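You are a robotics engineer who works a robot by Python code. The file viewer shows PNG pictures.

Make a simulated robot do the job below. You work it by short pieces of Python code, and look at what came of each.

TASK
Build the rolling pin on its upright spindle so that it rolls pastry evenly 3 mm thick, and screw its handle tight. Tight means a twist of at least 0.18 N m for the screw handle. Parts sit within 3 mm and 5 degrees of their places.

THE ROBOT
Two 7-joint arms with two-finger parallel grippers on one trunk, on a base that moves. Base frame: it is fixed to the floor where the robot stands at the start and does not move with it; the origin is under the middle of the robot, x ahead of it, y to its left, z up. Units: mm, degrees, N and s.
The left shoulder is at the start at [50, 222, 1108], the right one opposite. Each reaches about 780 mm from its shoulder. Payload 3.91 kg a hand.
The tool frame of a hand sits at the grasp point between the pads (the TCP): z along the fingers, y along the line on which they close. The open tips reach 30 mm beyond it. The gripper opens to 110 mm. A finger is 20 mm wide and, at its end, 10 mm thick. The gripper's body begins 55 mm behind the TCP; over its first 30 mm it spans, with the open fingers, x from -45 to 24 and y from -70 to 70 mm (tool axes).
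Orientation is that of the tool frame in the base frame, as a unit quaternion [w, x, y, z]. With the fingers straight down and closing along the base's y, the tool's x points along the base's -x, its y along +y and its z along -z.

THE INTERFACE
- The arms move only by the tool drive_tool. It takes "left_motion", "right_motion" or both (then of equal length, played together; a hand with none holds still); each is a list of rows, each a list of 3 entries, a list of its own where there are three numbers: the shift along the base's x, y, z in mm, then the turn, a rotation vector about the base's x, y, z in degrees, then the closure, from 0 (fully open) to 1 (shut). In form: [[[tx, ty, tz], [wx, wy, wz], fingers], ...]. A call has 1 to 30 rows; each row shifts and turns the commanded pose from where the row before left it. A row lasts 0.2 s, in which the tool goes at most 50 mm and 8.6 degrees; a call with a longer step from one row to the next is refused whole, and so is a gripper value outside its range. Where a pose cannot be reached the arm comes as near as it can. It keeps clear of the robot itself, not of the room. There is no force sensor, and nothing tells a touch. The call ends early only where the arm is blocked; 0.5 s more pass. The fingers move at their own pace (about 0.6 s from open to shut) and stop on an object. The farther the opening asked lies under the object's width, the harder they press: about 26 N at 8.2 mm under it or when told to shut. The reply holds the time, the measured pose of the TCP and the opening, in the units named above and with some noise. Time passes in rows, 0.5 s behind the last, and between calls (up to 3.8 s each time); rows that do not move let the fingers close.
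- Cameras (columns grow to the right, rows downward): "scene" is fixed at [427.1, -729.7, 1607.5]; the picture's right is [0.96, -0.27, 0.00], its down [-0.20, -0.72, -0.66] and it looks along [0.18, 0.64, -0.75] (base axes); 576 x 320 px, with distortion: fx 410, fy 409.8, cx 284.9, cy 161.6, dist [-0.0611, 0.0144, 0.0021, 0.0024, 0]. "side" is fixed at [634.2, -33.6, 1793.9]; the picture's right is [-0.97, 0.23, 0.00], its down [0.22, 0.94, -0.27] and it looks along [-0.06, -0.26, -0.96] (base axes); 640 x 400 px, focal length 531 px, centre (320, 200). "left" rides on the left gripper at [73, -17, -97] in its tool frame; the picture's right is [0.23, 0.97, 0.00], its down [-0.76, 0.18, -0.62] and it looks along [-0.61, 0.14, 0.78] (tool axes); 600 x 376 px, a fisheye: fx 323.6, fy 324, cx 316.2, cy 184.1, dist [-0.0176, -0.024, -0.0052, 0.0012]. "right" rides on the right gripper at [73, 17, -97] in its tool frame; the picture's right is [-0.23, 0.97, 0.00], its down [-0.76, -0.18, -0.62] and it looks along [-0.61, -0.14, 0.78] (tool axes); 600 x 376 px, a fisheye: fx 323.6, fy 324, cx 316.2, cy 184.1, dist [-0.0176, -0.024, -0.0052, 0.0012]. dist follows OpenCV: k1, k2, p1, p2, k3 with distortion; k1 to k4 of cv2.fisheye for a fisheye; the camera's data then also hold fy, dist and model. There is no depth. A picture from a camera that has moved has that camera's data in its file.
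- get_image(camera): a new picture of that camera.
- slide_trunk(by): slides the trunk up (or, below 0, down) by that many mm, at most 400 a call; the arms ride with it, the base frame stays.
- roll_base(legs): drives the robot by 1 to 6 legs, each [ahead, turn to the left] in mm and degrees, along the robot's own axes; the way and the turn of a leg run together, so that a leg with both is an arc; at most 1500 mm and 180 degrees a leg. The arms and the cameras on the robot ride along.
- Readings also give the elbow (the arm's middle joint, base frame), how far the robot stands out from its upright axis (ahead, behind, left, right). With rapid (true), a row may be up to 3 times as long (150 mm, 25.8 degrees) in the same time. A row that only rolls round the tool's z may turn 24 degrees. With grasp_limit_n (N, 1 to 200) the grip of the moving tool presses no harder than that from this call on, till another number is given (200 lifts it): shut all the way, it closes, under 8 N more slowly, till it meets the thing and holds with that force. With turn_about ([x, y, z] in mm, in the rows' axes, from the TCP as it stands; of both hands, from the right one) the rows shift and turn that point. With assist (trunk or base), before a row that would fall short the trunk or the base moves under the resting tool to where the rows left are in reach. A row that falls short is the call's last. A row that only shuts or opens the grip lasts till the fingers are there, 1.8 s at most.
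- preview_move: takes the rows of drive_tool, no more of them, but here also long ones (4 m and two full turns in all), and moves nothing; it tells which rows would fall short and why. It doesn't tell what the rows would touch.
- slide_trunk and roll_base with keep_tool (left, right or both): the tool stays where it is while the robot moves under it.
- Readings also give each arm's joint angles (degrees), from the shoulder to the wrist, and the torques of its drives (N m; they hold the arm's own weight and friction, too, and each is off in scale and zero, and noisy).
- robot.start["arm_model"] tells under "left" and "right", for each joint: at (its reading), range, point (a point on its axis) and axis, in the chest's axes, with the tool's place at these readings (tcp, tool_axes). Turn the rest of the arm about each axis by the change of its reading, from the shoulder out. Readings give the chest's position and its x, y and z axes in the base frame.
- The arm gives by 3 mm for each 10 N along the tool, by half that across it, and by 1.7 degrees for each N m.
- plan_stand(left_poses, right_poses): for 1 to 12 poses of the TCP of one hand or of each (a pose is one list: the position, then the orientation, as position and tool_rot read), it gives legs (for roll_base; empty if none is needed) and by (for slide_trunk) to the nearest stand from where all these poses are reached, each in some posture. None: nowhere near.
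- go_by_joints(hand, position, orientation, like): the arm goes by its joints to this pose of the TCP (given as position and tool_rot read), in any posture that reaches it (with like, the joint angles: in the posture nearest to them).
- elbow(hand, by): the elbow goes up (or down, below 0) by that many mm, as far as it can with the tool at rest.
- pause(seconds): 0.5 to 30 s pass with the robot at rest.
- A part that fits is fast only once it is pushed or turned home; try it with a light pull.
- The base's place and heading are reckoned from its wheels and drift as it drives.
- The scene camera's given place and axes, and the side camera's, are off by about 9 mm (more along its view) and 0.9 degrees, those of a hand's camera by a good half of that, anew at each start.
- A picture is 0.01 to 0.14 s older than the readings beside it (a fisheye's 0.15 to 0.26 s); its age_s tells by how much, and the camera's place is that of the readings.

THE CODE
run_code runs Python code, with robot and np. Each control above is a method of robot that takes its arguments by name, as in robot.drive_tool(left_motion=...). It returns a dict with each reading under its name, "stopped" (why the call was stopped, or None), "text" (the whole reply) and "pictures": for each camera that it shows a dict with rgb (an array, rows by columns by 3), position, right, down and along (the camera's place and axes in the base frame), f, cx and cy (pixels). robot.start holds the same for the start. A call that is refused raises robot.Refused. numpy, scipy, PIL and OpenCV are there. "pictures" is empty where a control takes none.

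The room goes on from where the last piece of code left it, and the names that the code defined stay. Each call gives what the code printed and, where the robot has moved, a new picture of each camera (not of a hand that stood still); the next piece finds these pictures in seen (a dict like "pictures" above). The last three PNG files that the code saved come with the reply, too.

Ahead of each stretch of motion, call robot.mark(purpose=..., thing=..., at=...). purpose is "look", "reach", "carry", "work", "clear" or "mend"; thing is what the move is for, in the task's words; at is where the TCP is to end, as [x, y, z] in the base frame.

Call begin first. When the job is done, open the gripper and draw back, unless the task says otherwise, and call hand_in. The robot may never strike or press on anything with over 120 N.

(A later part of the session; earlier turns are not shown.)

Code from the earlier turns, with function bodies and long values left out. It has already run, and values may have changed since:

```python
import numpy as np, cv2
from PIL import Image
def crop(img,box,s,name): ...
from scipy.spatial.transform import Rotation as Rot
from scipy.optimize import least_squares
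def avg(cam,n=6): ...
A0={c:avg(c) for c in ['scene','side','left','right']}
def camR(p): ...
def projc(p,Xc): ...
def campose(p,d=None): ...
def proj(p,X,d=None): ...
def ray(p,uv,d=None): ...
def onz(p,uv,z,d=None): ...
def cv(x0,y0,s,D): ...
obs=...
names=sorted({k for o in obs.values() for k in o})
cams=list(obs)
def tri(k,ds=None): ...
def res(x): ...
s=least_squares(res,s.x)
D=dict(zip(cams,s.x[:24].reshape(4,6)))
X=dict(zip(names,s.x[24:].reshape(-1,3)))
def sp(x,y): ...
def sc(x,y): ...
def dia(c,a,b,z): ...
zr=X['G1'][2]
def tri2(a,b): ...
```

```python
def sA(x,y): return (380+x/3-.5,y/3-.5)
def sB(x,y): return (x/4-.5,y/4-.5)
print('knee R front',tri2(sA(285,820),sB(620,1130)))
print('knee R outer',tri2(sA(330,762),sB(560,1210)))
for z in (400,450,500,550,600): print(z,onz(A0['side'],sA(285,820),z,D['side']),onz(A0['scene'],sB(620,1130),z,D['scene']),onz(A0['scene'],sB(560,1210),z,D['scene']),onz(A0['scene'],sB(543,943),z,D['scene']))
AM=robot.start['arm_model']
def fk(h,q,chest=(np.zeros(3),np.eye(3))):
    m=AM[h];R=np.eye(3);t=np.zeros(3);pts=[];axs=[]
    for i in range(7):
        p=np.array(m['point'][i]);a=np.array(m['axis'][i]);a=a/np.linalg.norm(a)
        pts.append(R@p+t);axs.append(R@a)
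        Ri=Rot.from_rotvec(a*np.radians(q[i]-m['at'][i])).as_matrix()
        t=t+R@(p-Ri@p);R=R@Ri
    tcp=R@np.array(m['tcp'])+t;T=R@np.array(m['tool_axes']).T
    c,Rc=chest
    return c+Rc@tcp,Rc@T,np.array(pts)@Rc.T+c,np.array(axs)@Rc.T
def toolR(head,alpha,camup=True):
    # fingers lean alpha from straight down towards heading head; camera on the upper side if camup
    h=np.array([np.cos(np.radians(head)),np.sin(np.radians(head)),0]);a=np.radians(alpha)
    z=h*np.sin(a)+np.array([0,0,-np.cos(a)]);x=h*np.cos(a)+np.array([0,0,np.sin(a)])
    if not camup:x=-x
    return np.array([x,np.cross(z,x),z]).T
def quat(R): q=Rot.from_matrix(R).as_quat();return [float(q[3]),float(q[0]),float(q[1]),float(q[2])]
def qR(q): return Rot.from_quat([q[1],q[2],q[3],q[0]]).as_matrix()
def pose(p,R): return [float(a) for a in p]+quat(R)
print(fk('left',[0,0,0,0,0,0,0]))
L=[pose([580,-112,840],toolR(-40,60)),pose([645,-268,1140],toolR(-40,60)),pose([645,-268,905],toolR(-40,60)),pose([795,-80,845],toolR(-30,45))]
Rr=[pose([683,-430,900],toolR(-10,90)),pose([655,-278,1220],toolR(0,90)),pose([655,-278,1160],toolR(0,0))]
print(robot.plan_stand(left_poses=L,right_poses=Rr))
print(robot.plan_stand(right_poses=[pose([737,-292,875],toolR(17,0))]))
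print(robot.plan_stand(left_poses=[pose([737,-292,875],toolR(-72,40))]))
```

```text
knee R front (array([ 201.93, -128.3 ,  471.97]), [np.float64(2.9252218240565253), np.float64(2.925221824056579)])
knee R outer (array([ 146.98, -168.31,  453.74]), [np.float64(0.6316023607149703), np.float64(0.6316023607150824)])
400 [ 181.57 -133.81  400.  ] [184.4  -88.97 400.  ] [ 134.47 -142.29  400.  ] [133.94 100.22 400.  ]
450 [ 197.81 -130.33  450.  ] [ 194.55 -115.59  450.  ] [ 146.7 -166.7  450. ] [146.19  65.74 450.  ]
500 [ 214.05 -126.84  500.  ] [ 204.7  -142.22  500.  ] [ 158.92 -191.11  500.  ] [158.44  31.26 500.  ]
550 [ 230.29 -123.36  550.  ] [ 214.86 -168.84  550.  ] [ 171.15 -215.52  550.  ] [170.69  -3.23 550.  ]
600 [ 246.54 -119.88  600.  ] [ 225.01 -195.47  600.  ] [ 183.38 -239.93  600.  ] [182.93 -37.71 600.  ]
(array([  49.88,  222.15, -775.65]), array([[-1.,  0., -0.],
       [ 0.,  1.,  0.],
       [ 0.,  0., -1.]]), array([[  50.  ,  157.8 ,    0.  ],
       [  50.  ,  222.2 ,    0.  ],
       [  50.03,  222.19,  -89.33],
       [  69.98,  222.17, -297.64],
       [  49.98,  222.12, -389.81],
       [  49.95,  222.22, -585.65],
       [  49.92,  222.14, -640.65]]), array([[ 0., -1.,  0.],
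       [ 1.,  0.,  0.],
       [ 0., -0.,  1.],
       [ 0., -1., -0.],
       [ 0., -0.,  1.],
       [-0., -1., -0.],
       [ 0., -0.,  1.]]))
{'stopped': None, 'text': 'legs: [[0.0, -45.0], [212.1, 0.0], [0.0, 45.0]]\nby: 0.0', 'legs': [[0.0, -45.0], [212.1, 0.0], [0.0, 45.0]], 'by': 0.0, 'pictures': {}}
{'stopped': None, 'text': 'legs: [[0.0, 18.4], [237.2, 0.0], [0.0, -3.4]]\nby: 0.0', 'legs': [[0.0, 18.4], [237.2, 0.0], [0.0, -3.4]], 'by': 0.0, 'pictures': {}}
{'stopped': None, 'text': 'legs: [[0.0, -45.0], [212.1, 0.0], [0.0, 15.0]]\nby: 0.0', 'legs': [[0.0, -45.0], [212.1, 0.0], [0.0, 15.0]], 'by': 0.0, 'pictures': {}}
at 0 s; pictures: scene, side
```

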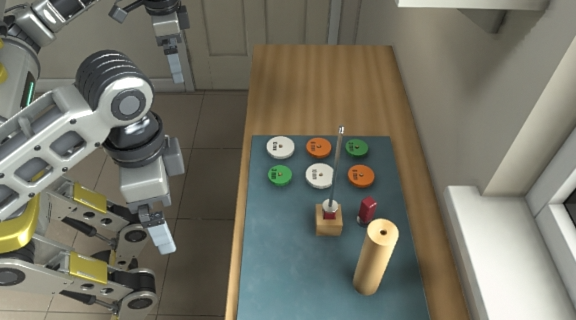

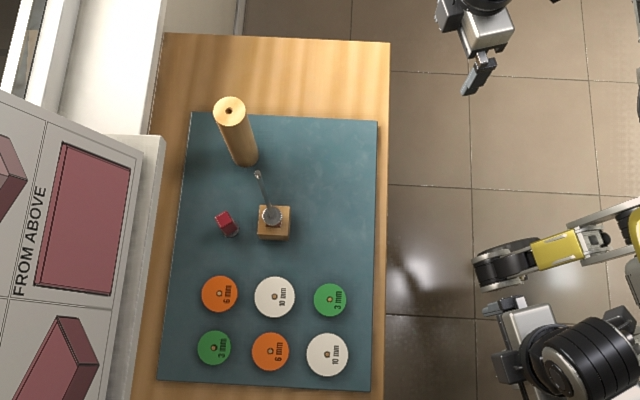

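```python
r0=robot.start
def toolpose(r,h): return np.array(r[h+'_position'],float),qR(r[h+'_tool_rot'])
def toolray(h,uv):
    p,R=toolpose(r0,h);C,v=ray(A0[h],uv);return R.T@(C-p),R.T@v
def hit(h,uv,ax,val):
    C,v=toolray(h,uv);return C+v*(val-C[ax])/v[ax]
for nm,uv in dict(railR=(509,197),railL=(124,252),railR2=(537,258),railL2=(105,305),hous=(573,352)).items(): print(nm,hit('right',uv,0,22),hit('right',uv,2,-55))
for nm,uv in dict(tipRp=(423.5,99.5),tipRm=(426,136)).items(): print(nm,hit('right',uv,1,55))
for nm,uv in dict(tipLp=(205,146),tipLm=(219,173)).items(): print(nm,hit('right',uv,1,-55))
th=np.arctan2(X['mNL'][1]-X['mNR'][1],X['mNL'][0]-X['mNR'][0])-np.pi/2;print('table heading',np.degrees(th))
Rt=Rot.from_euler('z',th).as_matrix()
for k in X: print(k,Rt.T@X[k])
def ik(h,p,R,q0,chest,elb=None,w=0.02):
    lo,hi=np.array(AM[h]['range']).T
    def f(q):
        t,T,pts,_=fk(h,q,chest)
        r=list(t-p)+list(Rot.from_matrix(T@R.T).as_rotvec()*300)+list((q-q0)*w)
        if elb is not None:r+=[(pts[3][2]-elb)*.2]
        return r
    s=least_squares(f,np.clip(q0,lo+2.1,hi-2.1),bounds=(lo+2,hi-2));t,T,pts,_=fk(h,s.x,chest)
    return s.x,np.linalg.norm(s.fun[:6]),pts
print(robot.preview_move(left_motion=[[[50,0,-100],[0,0,0],0],[[0,0,0],[0,0,150],0]]))
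print(robot.preview_move(left_motion=[[[50,0,-100],[0,0,0],0],[[0,0,0],[0,0,-170],0]]))
print(robot.preview_move(right_motion=[[[50,0,-100],[0,0,0],0],[[0,0,0],[0,0,170],0]]))
print(robot.preview_move(right_motion=[[[50,0,-100],[0,0,0],0],[[0,0,0],[0,0,-170],0]]))
```

```text
railR [ 22.    48.83 -49.08] [ 28.24  44.76 -55.  ]
railL [ 22.   -52.95 -46.99] [ 30.08 -41.93 -55.  ]
railR2 [ 22.    47.59 -66.82] [  2.24  59.99 -55.  ]
railL2 [ 22.   -51.49 -65.68] [  4.81 -74.42 -55.  ]
hous [ 22.    47.43 -88.3 ] [-170.27  167.47  -55.  ]
tipRp [-0.74 55.   51.37]
tipRm [-22.64  55.    50.83]
tipLp [  8.   -55.    32.14]
tipLm [ -9.62 -55.    33.14]
table heading -16.620445725950056
G1 [598.23  53.56 834.32]
G2 [794.93 146.86 834.3 ]
O1 [795.27  53.43 834.29]
O2 [697.   147.37 834.34]
W1 [696.85  53.33 834.2 ]
W2 [598.06 147.34 834.25]
bar [ 777.41 -216.75 1013.81]
col [707.39 -78.82 891.68]
han [789.85 -68.61 892.  ]
mFL [892.32 205.84 813.02]
mFR [ 893.85 -304.47  813.01]
mNL [520.26 206.66 812.97]
mNR [ 520.26 -305.11  813.03]
tip [ 707.82  -78.58 1121.94]
{'stopped': None, 'text': 'every row is in reach', 'every row is in reach': '', 'pictures': {}}
{'stopped': None, 'text': 'left hand would fall short: row 2 (row 2: joint 7 at its end (1 is at the shoulder); short by 0.0 mm and 107.0 degrees; another posture of the arm reaches the last pose; with assist the robot looks for a place from which the rows are in reach)', 'left hand would fall short': 'row 2 (row 2: joint 7 at its end (1 is at the shoulder); short by 0.0 mm and 107.0 degrees; another posture of the arm reaches the last pose; with assist the robot looks for a place from which the rows are in reach)', 'pictures': {}}
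{'stopped': None, 'text': 'right hand would fall short: row 2 (row 2: joint 1, 7 at its end (1 is at the shoulder); short by 1.0 mm and 147.0 degrees; another posture of the arm reaches the last pose; with assist the robot looks for a place from which the rows are in reach)', 'right hand would fall short': 'row 2 (row 2: joint 1, 7 at its end (1 is at the shoulder); short by 1.0 mm and 147.0 degrees; another posture of the arm reaches the last pose; with assist the robot looks for a place from which the rows are in reach)', 'pictures': {}}
{'stopped': None, 'text': 'every row is in reach', 'every row is in reach': '', 'pictures': {}}
at 0 s; pictures: scene, side
```

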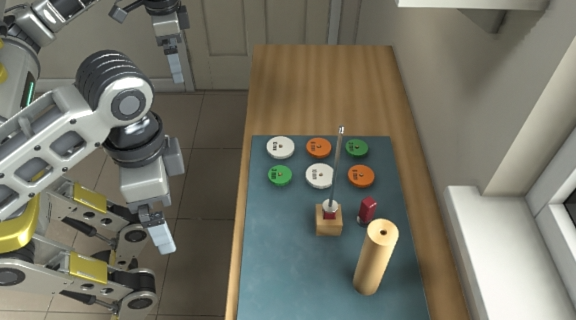

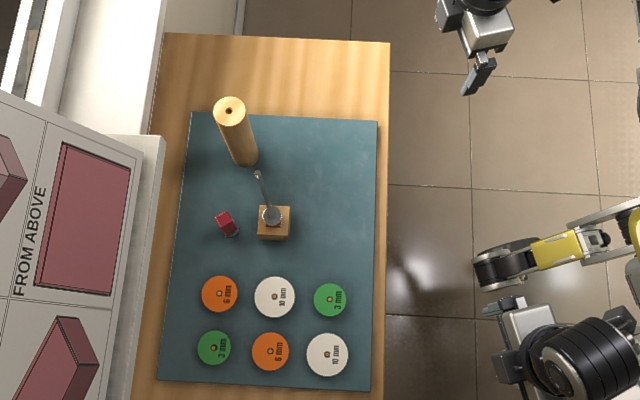

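```python
from scipy.spatial.transform import Slerp
def tcp_for(obj,R,off): return np.array(obj,float)-R@np.array(off,float)
def simpath(h,q,keys,chest,verbose=True):
    p,R,_,_=fk(h,q,chest);out=[]
    for nm,p1,R1 in keys:
        n=int(max(np.linalg.norm(p1-p)/40,np.degrees(np.linalg.norm(Rot.from_matrix(R1@R.T).as_rotvec()))/10,1))
        sl=Slerp([0,1],Rot.from_matrix([R,R1]));worst=0
        for t in np.linspace(0,1,n+1)[1:]:
            q,e,pts=ik(h,p+(p1-p)*t,sl(t).as_matrix(),q,chest);worst=max(worst,e)
        p,R=p1,R1
        if verbose:print(f'{nm:8s} err {worst:5.1f} q',q.round(0),'elbow',pts[3].round(0),'wrist',pts[5].round(0))
        out.append((q,pts))
    return out
roff=[-3,0,22]
Ra=toolR(-45,54);Rb=toolR(-35,54);Rh=toolR(-56,0)
Lk=[('pre',tcp_for([760,180,930],Ra,roff),Ra),('G2',tcp_for([795,147,829],Ra,roff),Ra),('tip',tcp_for([707,-79,1140],Rb,roff),Rb),('col',tcp_for([707,-79,897],Rb,roff),Rb),
('back',np.array([690,30,950.]),toolR(-45,35)),('han',np.array([790,-68,875.]),Rh),('park',np.array([640,200,1050.]),Rh),('top',np.array([707,-79,1185.]),toolR(60,0))]
Rc=toolR(0,90);Rd=toolR(15,90);Re=toolR(40,45);Rf=toolR(20,50)
Rk=[('mid',np.array([620,-330,1050.]),toolR(90,20)),('pre',np.array([690,-217,900.]),Rc),('bar',np.array([777,-217,900.]),Rc),('up',np.array([707,-79,1225.]),Rd),('down',np.array([707,-79,990.]),Rd),('back',np.array([610,-105,990.]),Rd),('G1',tcp_for([598,54,829],Re,roff),Re),('tip',tcp_for([707,-79,1135],Rf,roff),Rf)]
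for st in [(245,-50,1107)]:
    ch=(np.array(st,float),np.eye(3));print(st)
    simpath('left',np.array(r0['left_joint angles']),Lk,ch);print()
    simpath('right',np.array(r0['right_joint angles']),Rk,ch)
```

```text
(245, -50, 1107)
pre      err   0.0 q [ 75.  73. -83. 109. -82.  32. -17.] elbow [ 396.  452. 1083.] wrist [ 640.  300. 1057.]
G2       err   0.0 q [ 66.  60. -87.  97. -88.  21. -19.] elbow [ 446.  421. 1042.] wrist [675. 267. 956.]
tip      err   0.0 q [ 101.   27.  -69.  114. -114.   77.   55.] elbow [ 562.  290. 1168.] wrist [ 568.   18. 1267.]
col      err   0.0 q [  73.   31.  -89.  121. -155.   63.   67.] elbow [ 549.  306. 1027.] wrist [ 568.   18. 1024.]
back     err   0.0 q [  85.   47.  -84.  121. -110.   63.   32.] elbow [ 511.  377. 1089.] wrist [ 613.  107. 1106.]
han      err   0.0 q [ 85.  -2. -90.  48. -93.  87.  -6.] elbow [ 591.  140. 1082.] wrist [ 790.  -68. 1065.]
park     err   0.0 q [102.  57. -78. 109. -76. 108.  -1.] elbow [ 468.  412. 1147.] wrist [ 640.  200. 1240.]
top      err   0.0 q [122.  -4. -88.  48. -65. 111. 116.] elbow [ 545.  133. 1265.] wrist [ 707.  -79. 1375.]

mid      err   0.0 q [-14. 128.  15. 110. -36.  69. -70.] elbow [ 358. -504. 1284.] wrist [ 620. -395. 1229.]
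pre      err  70.5 q [-64. 145.  20. 137. -20. -91. -38.] elbow [ 526. -437. 1199.] wrist [ 506. -266.  967.]
bar      err  74.5 q [-64. 145.  25. 123. -16. -76. -37.] elbow [ 526. -436. 1200.] wrist [ 577. -268.  970.]
up       err  52.4 q [-63. 145.  90. 128.  27. -77. -88.] elbow [ 522. -427. 1224.] wrist [ 524. -138. 1225.]
down     err  70.7 q [-64. 145.  45. 136. -11. -74. -55.] elbow [ 528. -431. 1205.] wrist [ 529. -195. 1038.]
back     err  85.2 q [-64. 145.  38. 142. -20. -81. -51.] elbow [ 527. -433. 1203.] wrist [ 497. -213. 1019.]
G1       err 151.4 q [-64. 145.  50. 139.  30. -37. -85.] elbow [ 528. -430. 1206.] wrist [ 514. -185. 1055.]
tip      err 123.2 q [ -58.  145.   90.  118.   76.  -72. -110.] elbow [ 511. -427. 1244.] wrist [ 555. -143. 1272.]
at 0 s; pictures: none, as the robot has not moved
```

```python
ch=(np.array([245,-50,1107.]),np.eye(3))
for seed in ([20,60,60,110,90,40,0],[40,40,60,110,120,60,0],[10,70,70,110,-60,-40,-170]):
    q,e,pts=ik('right',Rk[1][1],Rk[1][2],np.array(seed,float),ch);print(q,e)
    simpath('right',q,Rk[2:],ch);print()
def longrows(p,R,keys,g=0):
    rows=[]
    for nm,p1,R1 in keys:
        rows.append([[float(a) for a in p1-p],[float(a) for a in Rot.from_matrix(R1@R.T).as_rotvec(degrees=True)],g]);p,R=p1,R1
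    return rows
sh=np.array([245,-50,0.])
p,R=toolpose(r0,'right');print(robot.preview_move(right_motion=longrows(p+sh,R,Rk))['text'])
p,R=toolpose(r0,'left');print(robot.preview_move(left_motion=longrows(p+sh,R,Lk))['text'])
```

```text
[-14.41   8.57 -17.08 127.17 138.13  28.63  42.12] 0.005249626936847875
bar      err   0.0 q [  3.   9. -17. 112. 144.  29.  42.] elbow [ 328. -310.  813.] wrist [ 587. -217.  900.]
up       err   8.5 q [ 48. -21. -25. 128. 162.  90.   6.] elbow [ 511. -158.  936.] wrist [ 520. -121. 1222.]
down     err   1.3 q [  2.  -5. -31. 128. 157.  44.  14.] elbow [ 323. -235.  812.] wrist [ 523. -128.  990.]
back     err  15.4 q [-20.  -5. -35. 142. 150.  36.   9.] elbow [ 210. -237.  823.] wrist [ 435. -144.  979.]
G1       err   6.1 q [-11. -21. -42. 121. 162.  80. -12.] elbow [ 260. -153.  836.] wrist [481. -38. 981.]
tip      err  79.6 q [ 45. -21. -25. 122. 162. 113.   2.] elbow [ 503. -158.  926.] wrist [ 548. -107. 1207.]

[-15.98   2.91 -13.78 127.17 144.75  24.85  31.59] 0.010006442824420807
bar      err   0.0 q [  1.   3. -13. 112. 149.  26.  32.] elbow [ 321. -285.  810.] wrist [ 587. -217.  900.]
up       err   8.5 q [ 48. -21. -25. 128. 162.  90.   6.] elbow [ 511. -158.  936.] wrist [ 520. -121. 1222.]
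down     err   1.3 q [  2.  -5. -31. 128. 157.  44.  14.] elbow [ 323. -235.  812.] wrist [ 523. -128.  990.]
back     err  15.4 q [-20.  -5. -35. 142. 150.  36.   9.] elbow [ 210. -237.  823.] wrist [ 435. -144.  979.]
G1       err   6.1 q [-11. -21. -42. 121. 162.  80. -12.] elbow [ 260. -153.  836.] wrist [481. -38. 981.]
tip      err  79.6 q [ 45. -21. -25. 122. 162. 113.   2.] elbow [ 503. -158.  926.] wrist [ 548. -107. 1207.]

[ -15.02    6.51  -15.86  127.16  -39.76  -27.18 -141.43] 0.00892828964963414
bar      err   0.0 q [   2.    7.  -16.  112.  -34.  -28. -142.] elbow [ 325. -301.  812.] wrist [ 587. -217.  900.]
up       err   0.0 q [  53.  -12.  -27.  128.  -10.  -93. -166.] elbow [ 536. -202.  946.] wrist [ 523. -128. 1225.]
down     err   0.0 q [  10.    7.  -38.  128.  -29.  -50. -148.] elbow [ 363. -295.  817.] wrist [ 523. -128.  990.]
back     err  15.4 q [  -2.   16.  -48.  142.  -45.  -54. -139.] elbow [ 301. -342.  817.] wrist [ 435. -144.  979.]
G1       err   6.0 q [  15.    1.  -57.  121.   -2.  -86. -159.] elbow [ 382. -259.  822.] wrist [485. -41. 981.]
tip      err   0.0 q [  79.   15.  -42.  117.   47. -113. -130.] elbow [ 584. -334. 1068.] wrist [ 556. -134. 1274.]

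right hand would fall short: row 2, 3, 4, 5, 6, 7, 8 (row 2: joint 1, 2 at its end (1 is at the shoulder); short by 31.0 mm and 16.0 degrees; another posture of the arm reaches the last pose; with assist the robot looks for a place from which the rows are in reach)
every row is in reach
at 0 s; pictures: scene, side
```

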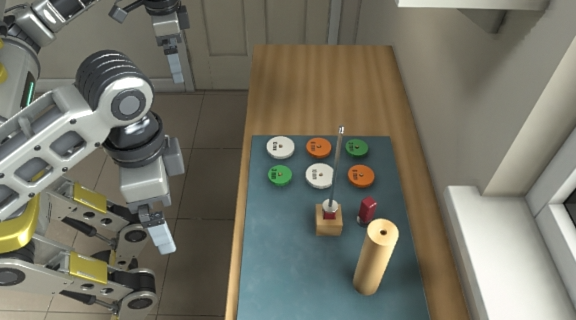

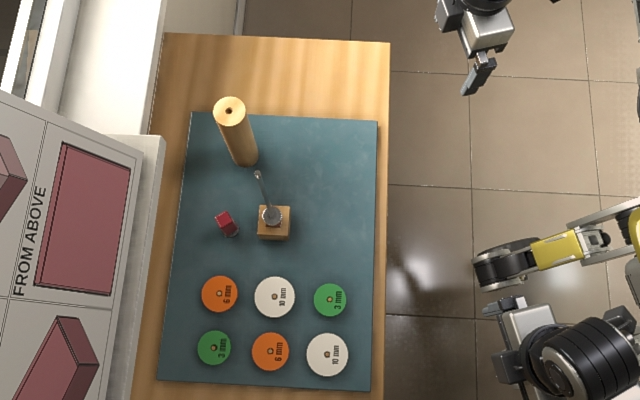

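```python
Rc=toolR(5,90);Rd=toolR(20,90);Re=toolR(45,40);Rf=toolR(30,45)
Rk=[('pre',tcp_for([777,-217,905],Rc,[0,0,110]),Rc),('bar',np.array([777,-217,905.]),Rc),('up',np.array([707,-79,1230.]),Rd),('down',np.array([707,-79,995.]),Rd),('back',tcp_for([707,-79,1000],Rd,[0,0,75]),Rd),('preG',tcp_for([580,30,900],Re,roff),Re),('G1',tcp_for([598,54,829],Re,roff),Re),('tip',tcp_for([707,-79,1135],Rf,roff),Rf)]
for zc in (1107,):
  ch=(np.array([245,-50,zc]),np.eye(3))
  for seed,el in (([30,60,70,120,30,-50,60],980),([30,60,70,120,30,-50,60],1040),([30,60,70,120,-150,50,-110],1000)):
    q,e,pts=ik('right',Rk[0][1],Rk[0][2],np.array(seed,float),ch,elb=el);print(q,e,pts[3])
    simpath('right',q,Rk[1:],ch);print()
```

```text
[-23.09 -21.     3.08 132.34  36.73 -26.73 127.68] 2.303835118055869 [ 204.27 -166.5   843.22]
bar      err   0.0 q [  0. -21.   7. 113.  26. -28. 135.] elbow [ 317. -168.  828.] wrist [ 588. -234.  905.]
up       err  39.8 q [ 46. -21. -12. 129.  -1. -88. 170.] elbow [ 509. -162.  931.] wrist [ 541. -175. 1217.]
down     err  28.3 q [ -2. -14. -23. 129.  -4. -42. 170.] elbow [ 305. -194.  819.] wrist [ 528. -144.  995.]
back     err   7.9 q [-14.  -9. -26. 142.  -6. -42. 170.] elbow [ 240. -216.  819.] wrist [ 463. -166.  995.]
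preG     err  12.8 q [   5.  -21.  -43.  130.  -10. -107.  170.] elbow [ 332. -153.  836.] wrist [ 485.  -65. 1064.]
G1       err   0.0 q [ -1. -17. -42. 119.  -9. -90. 170.] elbow [ 307. -171.  827.] wrist [503. -41. 993.]
tip      err  81.6 q [  52.  -21.  -10.  113.    3. -113.  170.] elbow [ 525. -162.  952.] wrist [ 608. -152. 1228.]

[-23.37 -21.     2.94 132.42  36.81 -26.51 127.56] 3.3552550569228385 [ 203.04 -166.46  843.67]
bar      err   0.0 q [  0. -21.   7. 113.  26. -28. 135.] elbow [ 317. -168.  828.] wrist [ 588. -234.  905.]
up       err  39.8 q [ 46. -21. -12. 129.  -1. -88. 170.] elbow [ 509. -162.  931.] wrist [ 541. -175. 1217.]
down     err  28.3 q [ -2. -14. -23. 129.  -4. -42. 170.] elbow [ 305. -194.  819.] wrist [ 528. -144.  995.]
back     err   7.9 q [-14.  -9. -26. 142.  -6. -42. 170.] elbow [ 240. -216.  819.] wrist [ 463. -166.  995.]
preG     err  12.8 q [   5.  -21.  -43.  130.  -10. -107.  170.] elbow [ 332. -153.  836.] wrist [ 485.  -65. 1064.]
G1       err   0.0 q [ -1. -17. -42. 119.  -9. -90. 170.] elbow [ 307. -171.  827.] wrist [503. -41. 993.]
tip      err  81.6 q [  52.  -21.  -10.  113.    3. -113.  170.] elbow [ 525. -162.  952.] wrist [ 608. -152. 1228.]

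[ -23.19  -21.      3.04  132.36 -143.2    26.66  -52.4 ] 2.6508781693009755 [ 203.84 -166.49  843.37]
bar      err   0.0 q [   0.  -21.    7.  113. -154.   28.  -45.] elbow [ 317. -168.  828.] wrist [ 588. -234.  905.]
up       err  57.0 q [ 151.   27. -124.  128. -152.   57.  121.] elbow [ 435. -394. 1341.] wrist [ 528. -144. 1230.]
down     err  45.4 q [ 132.  -12. -145.  129. -162.   89.  161.] elbow [ 522. -200. 1287.] wrist [ 508. -102. 1016.]
back     err  33.3 q [ 132.  -14. -145.  142. -162.  104.  167.] elbow [ 519. -187. 1284.] wrist [ 448. -133. 1010.]
preG     err  24.2 q [ 124.    2. -124.  130. -136.   45.  111.] elbow [ 549. -264. 1264.] wrist [ 485.  -65. 1064.]
G1       err   0.0 q [ 110.   -5. -129.  119. -147.   47.  113.] elbow [ 577. -232. 1196.] wrist [503. -41. 993.]
tip      err   0.0 q [ 150.   29. -123.  113.  -76.   43.   51.] elbow [ 438. -400. 1336.] wrist [ 579. -153. 1287.]
at 0 s; pictures: none, as the robot has not moved
```

```python
def swivel_ik(h,p,R,chest,phi,q0):
    # phi: 0 elbow down, 90 elbow outwards, 180 up
    c,Rc_=chest;S=c+Rc_@np.array(AM[h]['point'][1]);W=p-R[:,2]*190
    n=(W-S)/np.linalg.norm(W-S);dn=np.array([0,0,-1.]);dn=dn-n*(dn@n);dn/=np.linalg.norm(dn)
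    out=np.cross(n,dn)*(1 if h=='left' else -1)
    e=dn*np.cos(np.radians(phi))+out*np.sin(np.radians(phi));side=np.cross(n,e)
    def f(q):
        t,T,pts,_=fk(h,q,chest);E=pts[3]-S
        return list(t-p)+list(Rot.from_matrix(T@R.T).as_rotvec()*300)+[100*np.arctan2(E@side,E@e)]
    s=least_squares(f,q0);q=(s.x+180)%360-180
    return q,np.linalg.norm(s.fun),fk(h,q,chest)[2]
ch=(np.array([245,-50,1107.]),np.eye(3))
for phi in (30,50,70,90):
    q=np.array([20,50,40,120,30,-50,90.]);print('phi',phi)
    for nm,p,R in Rk:
        q,e,pts=swivel_ik('right',p,R,ch,phi,q);print(f' {nm:5s} {e:4.1f}',q.round(0),pts[3].round(0))
```

```text
phi 30
 pre    0.0 [ -14.   29.  -24.  132.  -47.  -36. -117.] [ 250. -411.  847.]
 bar    0.0 [   8.   23.  -26.  113.  -36.  -33. -123.] [ 350. -382.  835.]
 up     0.0 [  60.    2.  -31.  128.    4.  -91. -153.] [ 561. -271.  973.]
 down   0.0 [  20.   19.  -45.  129.  -24.  -53. -136.] [ 406. -357.  843.]
 back   0.0 [  11.   26.  -48.  144.  -30.  -58. -135.] [ 362. -391.  842.]
 preG   0.0 [  34.    3.  -58.  130.   18. -104. -150.] [ 469. -272.  865.]
 G1     0.0 [  29.    6.  -63.  119.   13.  -88. -152.] [ 446. -285.  850.]
 tip    0.0 [  71.    3.  -26.  113.   41. -122. -151.] [ 582. -278. 1027.]
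phi 50
 pre    0.0 [ -2.  45. -40. 132. -52. -50. -99.] [ 303. -472.  886.]
 bar    0.0 [  19.   37.  -43.  113.  -41.  -44. -102.] [ 387. -440.  878.]
 up     0.0 [  70.   16.  -42.  128.   13.  -89. -135.] [ 573. -341. 1024.]
 down   0.0 [  36.   30.  -61.  129.  -27.  -61. -116.] [ 458. -406.  896.]
 back   0.0 [  29.   37.  -64.  144.  -33.  -68. -116.] [ 425. -436.  895.]
 preG   0.0 [  50.   11.  -69.  130.   29.  -96. -133.] [ 525. -312.  921.]
 G1     0.0 [  45.   12.  -76.  119.   21.  -83. -135.] [ 507. -314.  901.]
 tip    0.0 [  80.   17.  -39.  113.   58. -110. -139.] [ 582. -345. 1072.]
phi 70
 pre    0.0 [ 21.  56. -66. 132. -52. -65. -86.] [ 367. -507.  938.]
 bar    0.0 [ 37.  46. -67. 113. -42. -55. -86.] [ 432. -475.  936.]
 up     0.0 [  85.   28.  -56.  128.   20.  -84. -117.] [ 566. -396. 1094.]
 down   0.0 [ 56.  36. -81. 129. -26. -69. -98.] [ 505. -430.  967.]
 back   0.0 [ 53.  42. -86. 144. -32. -79. -99.] [ 484. -455.  966.]
 preG   0.0 [  67.   16.  -82.  130.   38.  -86. -118.] [ 566. -334.  997.]
 G1     0.0 [  62.   14.  -91.  119.   28.  -76. -119.] [ 555. -324.  969.]
 tip    0.0 [  93.   28.  -56.  113.   70.  -94. -131.] [ 565. -396. 1132.]
phi 90
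 pre    0.0 [  51.   50.   80. -117.  -50.   74.  113.] [ 434. -513.  998.]
 bar    0.0 [ 60.  41.  84. -97. -41.  60. 115.] [ 478. -483. 1002.]
 up     0.0 [ 106.   27.  103. -112.   26.   69.   76.] [ 542. -427. 1173.]
 down   0.0 [  75.   28.   78. -113.  -24.   70.  103.] [ 543. -428. 1047.]
 back   0.0 [  74.   32.   72. -128.  -29.   81.  101.] [ 531. -445. 1047.]
 preG   0.0 [  85.    8.   84. -114.   45.   69.   70.] [ 586. -335. 1084.]
 G1     0.0 [  77.    4.   75. -103.   35.   60.   72.] [ 584. -312. 1047.]
 tip    0.0 [112.  27. 103. -97.  82.  77.  45.] [ 534. -425. 1201.]
at 0 s; pictures: none, as the robot has not moved
```

```python
Rz=lambda a:Rot.from_euler('z',a,degrees=True).as_matrix()
ch=(np.array([222,-50,1107.]),Rz(-12.7))
Rc=toolR(9,90);Rd=toolR(22,90);Re=toolR(45,40);Rf=toolR(30,45)
Rk=[('wait',tcp_for([777,-217,945],Rc,[0,0,150]),Rc),('bar',np.array([777,-217,905.]),Rc),('up',np.array([707,-79,1230.]),Rd),('down',np.array([707,-79,995.]),Rd),('back',tcp_for([707,-79,1000],Rd,[0,0,75]),Rd),('preG',tcp_for([580,30,900],Re,roff),Re),('G1',tcp_for([598,54,829],Re,roff),Re),('tip',tcp_for([707,-79,1135],Rf,roff),Rf)]
q=np.array([20,50,-60,120,-50,-60,-90.])
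for nm,p,R in Rk:
    q,e,pts=swivel_ik('right',p,R,ch,68,q);print(f' {nm:5s} {e:4.1f}',q.round(0),pts[3].round(0))
    if nm=='wait':qw=q.copy()
for phi in (60,90,110):
    q=np.array([80,50,-80,110,-90,50,0.]);print(phi)
    for nm,p,R in Lk:
        q,e,pts=swivel_ik('left',p,R,ch,phi,q)
        W=pts[5];F=pts[4];d=(F-W)[:2];d/=np.linalg.norm(d);sv=np.array([707,-79])-W[:2]
        print(f' {nm:5s} {e:4.1f}',q.round(0),pts[3].round(0),'fore-spindle',round(abs(d[0]*sv[1]-d[1]*sv[0])) if nm=='han' else '')
c0=(np.array([0,0,1107.]),np.eye(3))
for t in np.linspace(0,1,9):
    q=np.array(r0['right_joint angles'])*(1-t)+qw*t;p,R,pts,_=fk('right',q,c0);print(p.round(0),R[:,2].round(2),pts[3].round(0))
pw=ch[1].T@(Rk[0][1]-ch[0])+[0,0,1107];Rw=ch[1].T@Rc;print(pw,quat(Rw))
```

```text
wait   0.0 [ 34.  50. -70. 132. -39. -53. -94.] [ 290. -516.  942.]
 bar    0.0 [ 49.  31. -75.  96. -40. -41. -84.] [ 391. -454.  936.]
 up     0.0 [  85.   15.  -60.  113.   20.  -67. -121.] [ 494. -399. 1089.]
 down   0.0 [  59.   22.  -82.  114.  -22.  -54. -100.] [ 441. -423.  965.]
 back   0.0 [  56.   31.  -83.  131.  -24.  -61. -101.] [ 408. -459.  960.]
 preG   0.0 [  68.    5.  -82.  117.   42.  -78. -131.] [ 490. -345.  996.]
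 G1     0.0 [  62.    2.  -90.  106.   34.  -68. -132.] [ 482. -328.  969.]
 tip    0.0 [  92.   11.  -57.   97.   67.  -88. -143.] [ 500. -382. 1130.]
60
 pre    0.0 [ 177.  119. -166.  113.  -97.   59.  -20.] [389. 409. 965.] fore-spindle 
 G2     0.0 [-174.  127.  173.  101. -105.   47.  -26.] [410. 378. 930.] fore-spindle 
 tip    0.0 [ -98.  148.  135.  120. -123.   98.   48.] [ 605.  239. 1085.] fore-spindle 
 col    0.0 [-136.  140.  123.  127. -159.   72.   50.] [527. 292. 941.] fore-spindle 
 back   0.0 [-136.  128.  144.  127. -119.   85.   23.] [511. 346. 980.] fore-spindle 
 han    0.0 [-109.  166.  119.   62. -118.  101.   -3.] [ 605.  148. 1019.] fore-spindle 73
 park   0.0 [-114.  115.  148.  115.  -84.  126.    3.] [ 504.  387. 1068.] fore-spindle 
 top    0.0 [-77. 173. 128.  60. -98. 131. 127.] [ 604.  115. 1188.] fore-spindle 
90
 pre    0.0 [ 150.   95. -157.  113.  -81.   33.  -20.] [ 391.  444. 1081.] fore-spindle 
 G2     0.0 [-151.  106.  132.  101.  -90.   24.  -21.] [ 440.  417. 1029.] fore-spindle 
 tip    0.0 [ -69.  136.  101.  120. -110.   74.   60.] [ 569.  297. 1191.] fore-spindle 
 col    0.0 [-101.  134.   83.  127. -157.   62.   77.] [ 574.  304. 1063.] fore-spindle 
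 back   0.0 [ -90.  115.   90.  127. -109.   60.   35.] [ 517.  379. 1106.] fore-spindle 
 han    0.0 [-94. 162.  89.  62. -92.  86.   1.] [ 617.  162. 1086.] fore-spindle 76
 park   0.0 [-42. 107.  62. 115. -71. 101.  -3.] [ 455.  412. 1177.] fore-spindle 
 top    0.0 [-63. 167. 100.  60. -73. 116. 126.] [ 585.  147. 1244.] fore-spindle 
110
 pre    0.0 [ -5. 102. -14. 113. -57.  17. -35.] [ 407.  436. 1160.] fore-spindle 
 G2     0.0 [-90. 104.  61. 101. -67.   8. -32.] [ 470.  413. 1097.] fore-spindle 
 tip    0.0 [ -46.  137.   74.  120. -102.   57.   65.] [ 526.  304. 1264.] fore-spindle 
 col    0.0 [ -78.  140.   58.  127. -159.   55.   97.] [ 588.  279. 1146.] fore-spindle 
 back   0.0 [ -55.  121.   49.  127. -105.   43.   42.] [ 515.  364. 1193.] fore-spindle 
 han    0.0 [-84. 164.  69.  62. -75.  76.  -0.] [ 617.  153. 1131.] fore-spindle 75
 park   0.0 [-13. 119.  24. 115. -61.  86. -10.] [ 426.  394. 1251.] fore-spindle 
 top    0.0 [-53. 167.  80.  60. -58. 107. 121.] [ 561.  152. 1282.] fore-spindle 
[ 350. -380. 1164.] [ 0.  0. -1.] [  90. -471. 1267.]
[ 383. -376. 1105.] [ 0.18  0.26 -0.95] [  75. -495. 1226.]
[ 414. -355. 1057.] [ 0.35  0.48 -0.8 ] [  67. -511. 1180.]
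[ 442. -322. 1021.] [ 0.51  0.63 -0.59] [  67. -519. 1132.]
[ 464. -281.  997.] [ 0.64  0.68 -0.35] [  75. -519. 1084.]
[ 476. -236.  981.] [ 0.74  0.65 -0.14] [  90. -510. 1039.]
[ 478. -189.  969.] [ 0.83  0.56 -0.01] [ 112. -493.  999.]
[ 466. -142.  957.] [0.89 0.46 0.04] [ 139. -470.  966.]
[439. -96. 945.] [ 0.93  0.37 -0.  ] [ 169. -440.  942.]
[438.77 -96.36 945.  ] [-0.1331046848029248, 0.694466084761174, 0.1331046848029248, 0.694466084761174]
at 0 s; pictures: none, as the robot has not moved
```

```python
robot.mark(purpose="reach",thing="barrel",at=[float(a) for a in pw])
r=robot.go_by_joints(hand="right",position=[float(a) for a in pw],orientation=quat(Rw),like=[float(a) for a in qw])
print(r['text'])
```

```text
clock: 4.0
left_position: [402.6, 32.3, 1121.8]
left_tool_rot: [0.0, 0.0, 1.0, 0.0]
left_grip_width: 109.9
left_joint angles: [110.5, 17.1, -77.4, 88.0, -70.1, 108.4, -103.6]
left_joint torques: [15.48, 2.32, 4.98, -0.53, 0.05, 0.03, -0.05]
left_elbow: [321.8, 292.6, 1213.7]
right_position: [438.6, -96.2, 945.8]
right_tool_rot: [-0.135, 0.696, 0.133, 0.692]
right_grip_width: 110.1
right_joint angles: [32.3, 50.3, -68.0, 132.5, -38.9, -51.7, -94.9]
right_joint torques: [6.75, 2.2, 3.29, 4.68, -0.82, 0.19, 0.01]
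right_elbow: [166.8, -440.7, 940.6]
trunk travel left (down, up): [-350.0, 132.0]
robot x, y, heading: [2.9, 4.2, -0.1]
stands out: [490.0, 293.0, 355.0, 506.0]
chest position: [0.3, -0.2, 1107.6]
chest axes: [[1.0, 0.0, 0.0], [0.0, 1.0, 0.0], [0.0, 0.0, 1.0]]
at 4 s; pictures: scene, right, side
```

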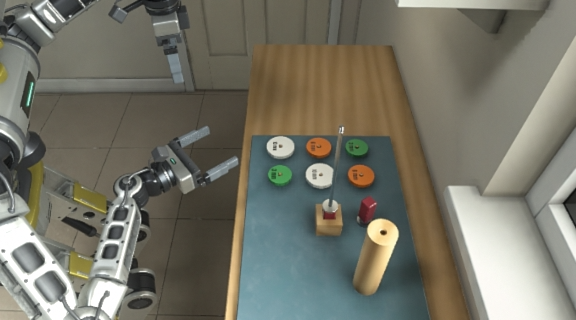

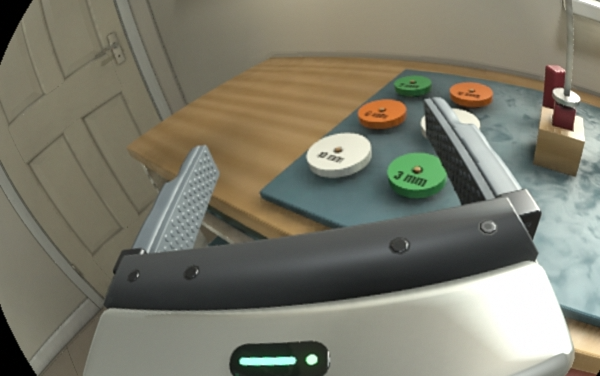

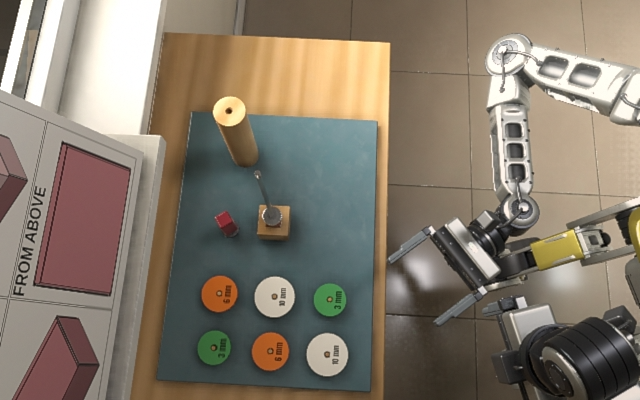

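```python
r1=r
A1={c:avg(c) for c in ['scene','side','right']}
crop(A1['right']['rgb'],(250,0,600,220),4,'a.png')
crop(A1['side']['rgb'],(380,200,540,340),7,'b.png')
crop(A1['scene']['rgb'],(130,115,250,205),9,'c.png')
```

```text
at 4 s; pictures: a.png, b.png, c.png
```

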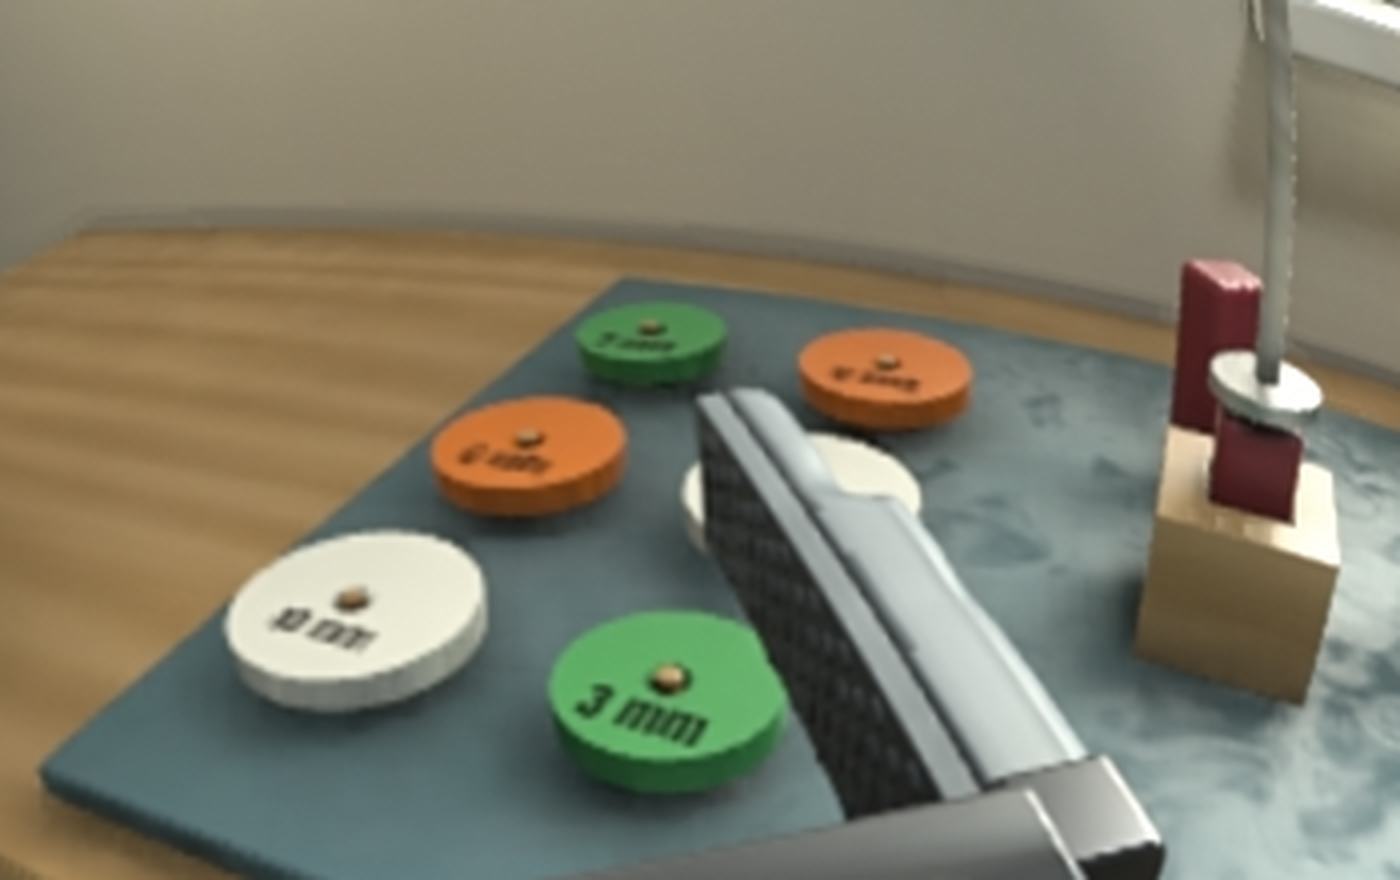

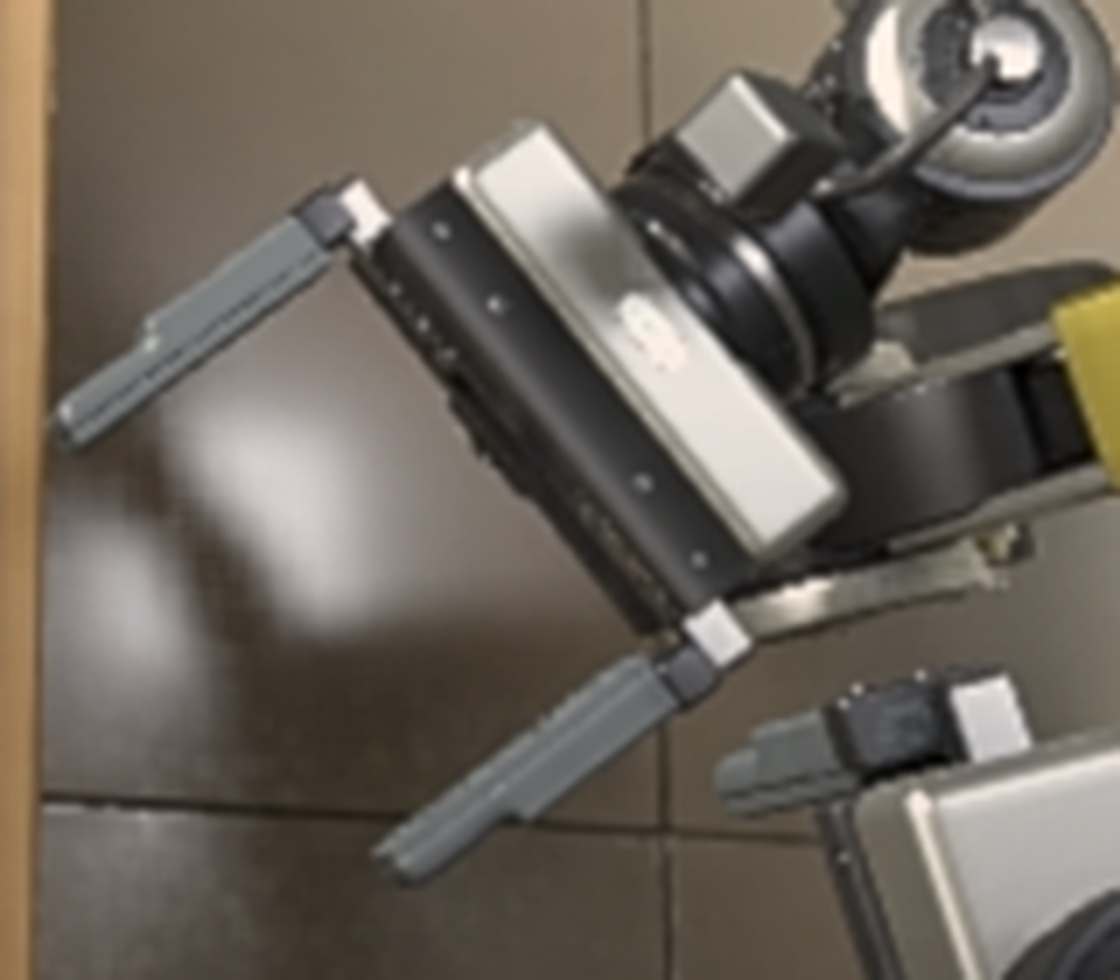

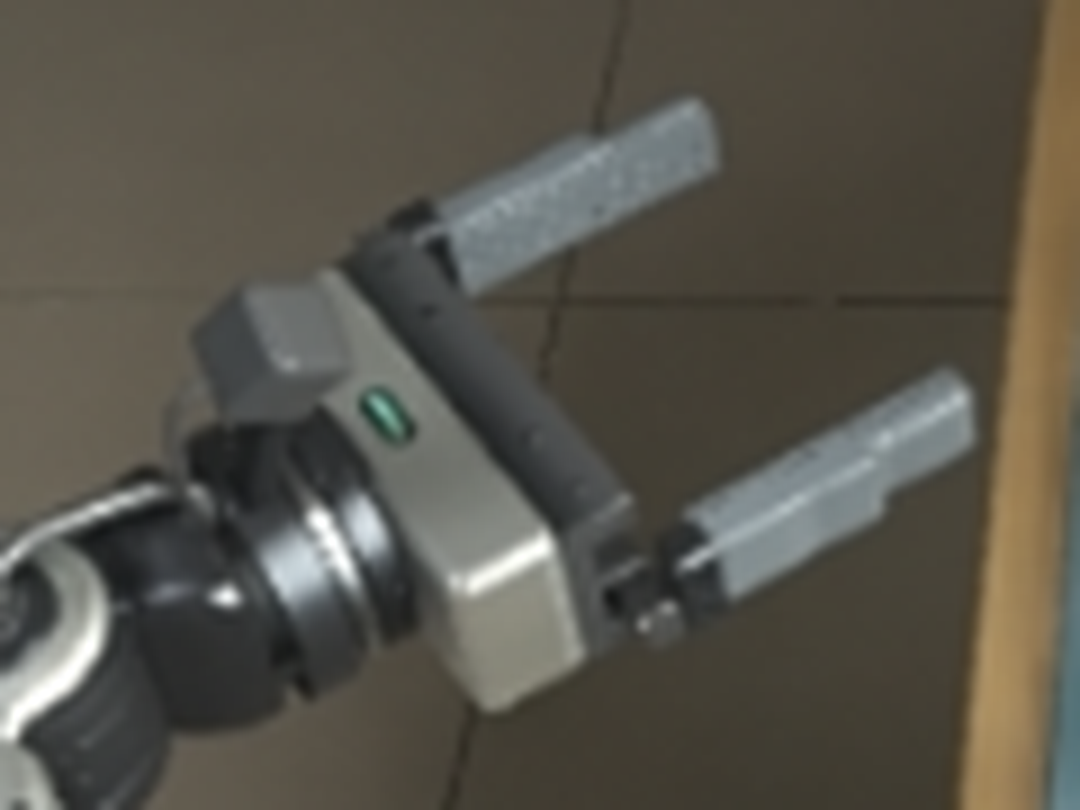

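```python
robot.mark(purpose="reach",thing="3 mm ring",at=[566,-280,1122])
r=robot.roll_base(legs=[[0,-29.3],[227,0]])
print(r['text']);r2=r
A2={c:avg(c) for c in ['scene','side','right','left']}
```

```text
clock: 11.6
left_position: [550.5, -274.3, 1121.4]
left_tool_rot: [0.0, 0.253, 0.967, 0.0]
left_grip_width: 109.9
left_joint angles: [110.5, 17.1, -77.4, 88.0, -70.1, 108.4, -103.6]
left_joint torques: [15.87, 1.17, 4.88, -0.97, 0.05, 0.09, -0.04]
left_elbow: [606.7, -8.9, 1213.1]
right_position: [520.5, -405.1, 945.5]
right_tool_rot: [0.046, 0.707, -0.046, 0.705]
right_grip_width: 110.1
right_joint angles: [32.3, 50.2, -67.9, 132.3, -38.9, -51.6, -95.1]
right_joint torques: [7.16, 2.46, 3.13, 3.97, -0.86, 0.13, -0.03]
right_elbow: [114.4, -571.0, 940.4]
trunk travel left (down, up): [-350.0, 132.0]
robot x, y, heading: [186.4, -102.7, -29.0]
stands out: [491.0, 293.0, 355.0, 506.0]
chest position: [185.0, -104.3, 1109.8]
chest axes: [[0.871, -0.4912, 0.0], [0.4912, 0.871, 0.0], [0.0, 0.0, 1.0]]
stopped in leg 2: the robot was blocked (the scanner: something stands in the base's way); the commanded pose is now the measured one
at 12 s; pictures: scene, right, left, side
```

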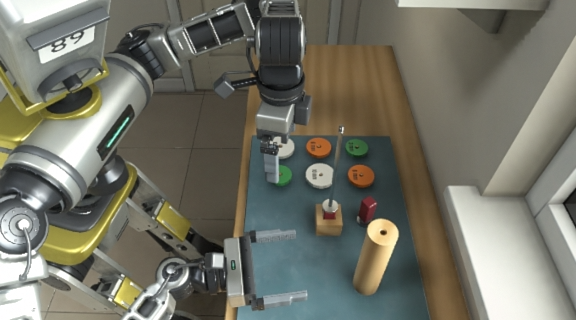

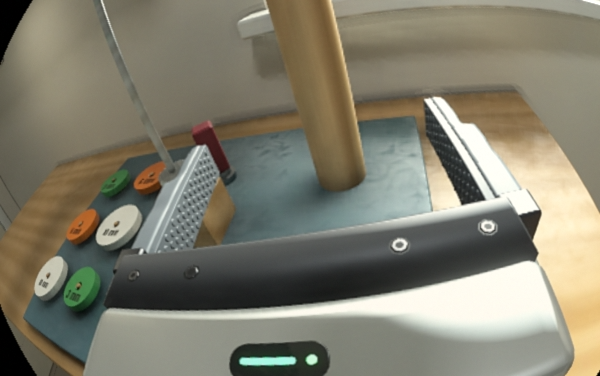

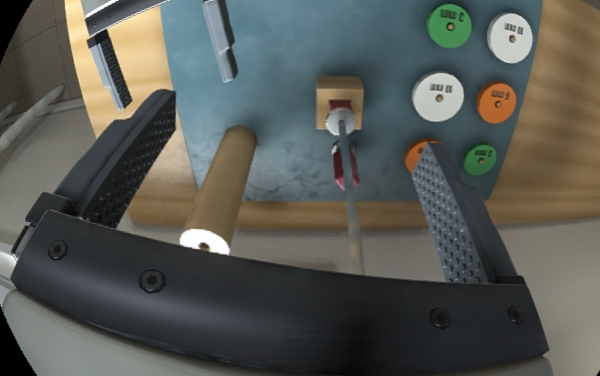

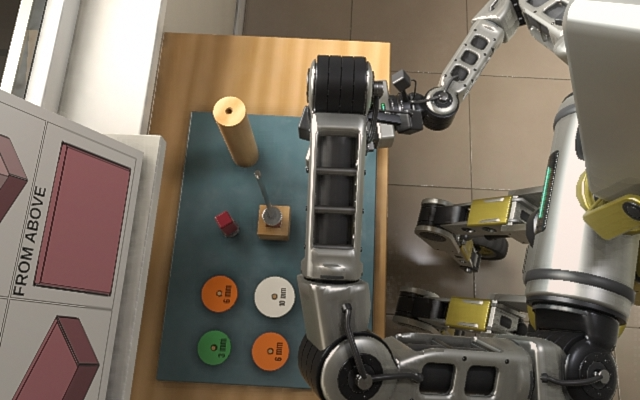

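```python
crop(A2['left']['rgb'],(300,0,560,210),5,'a.png')
crop(A2['right']['rgb'],(10,100,260,340),5,'b.png')
crop(A2['left']['rgb'],(130,60,290,270),6,'c.png')
```

```text
at 12 s; pictures: a.png, b.png, c.png
```

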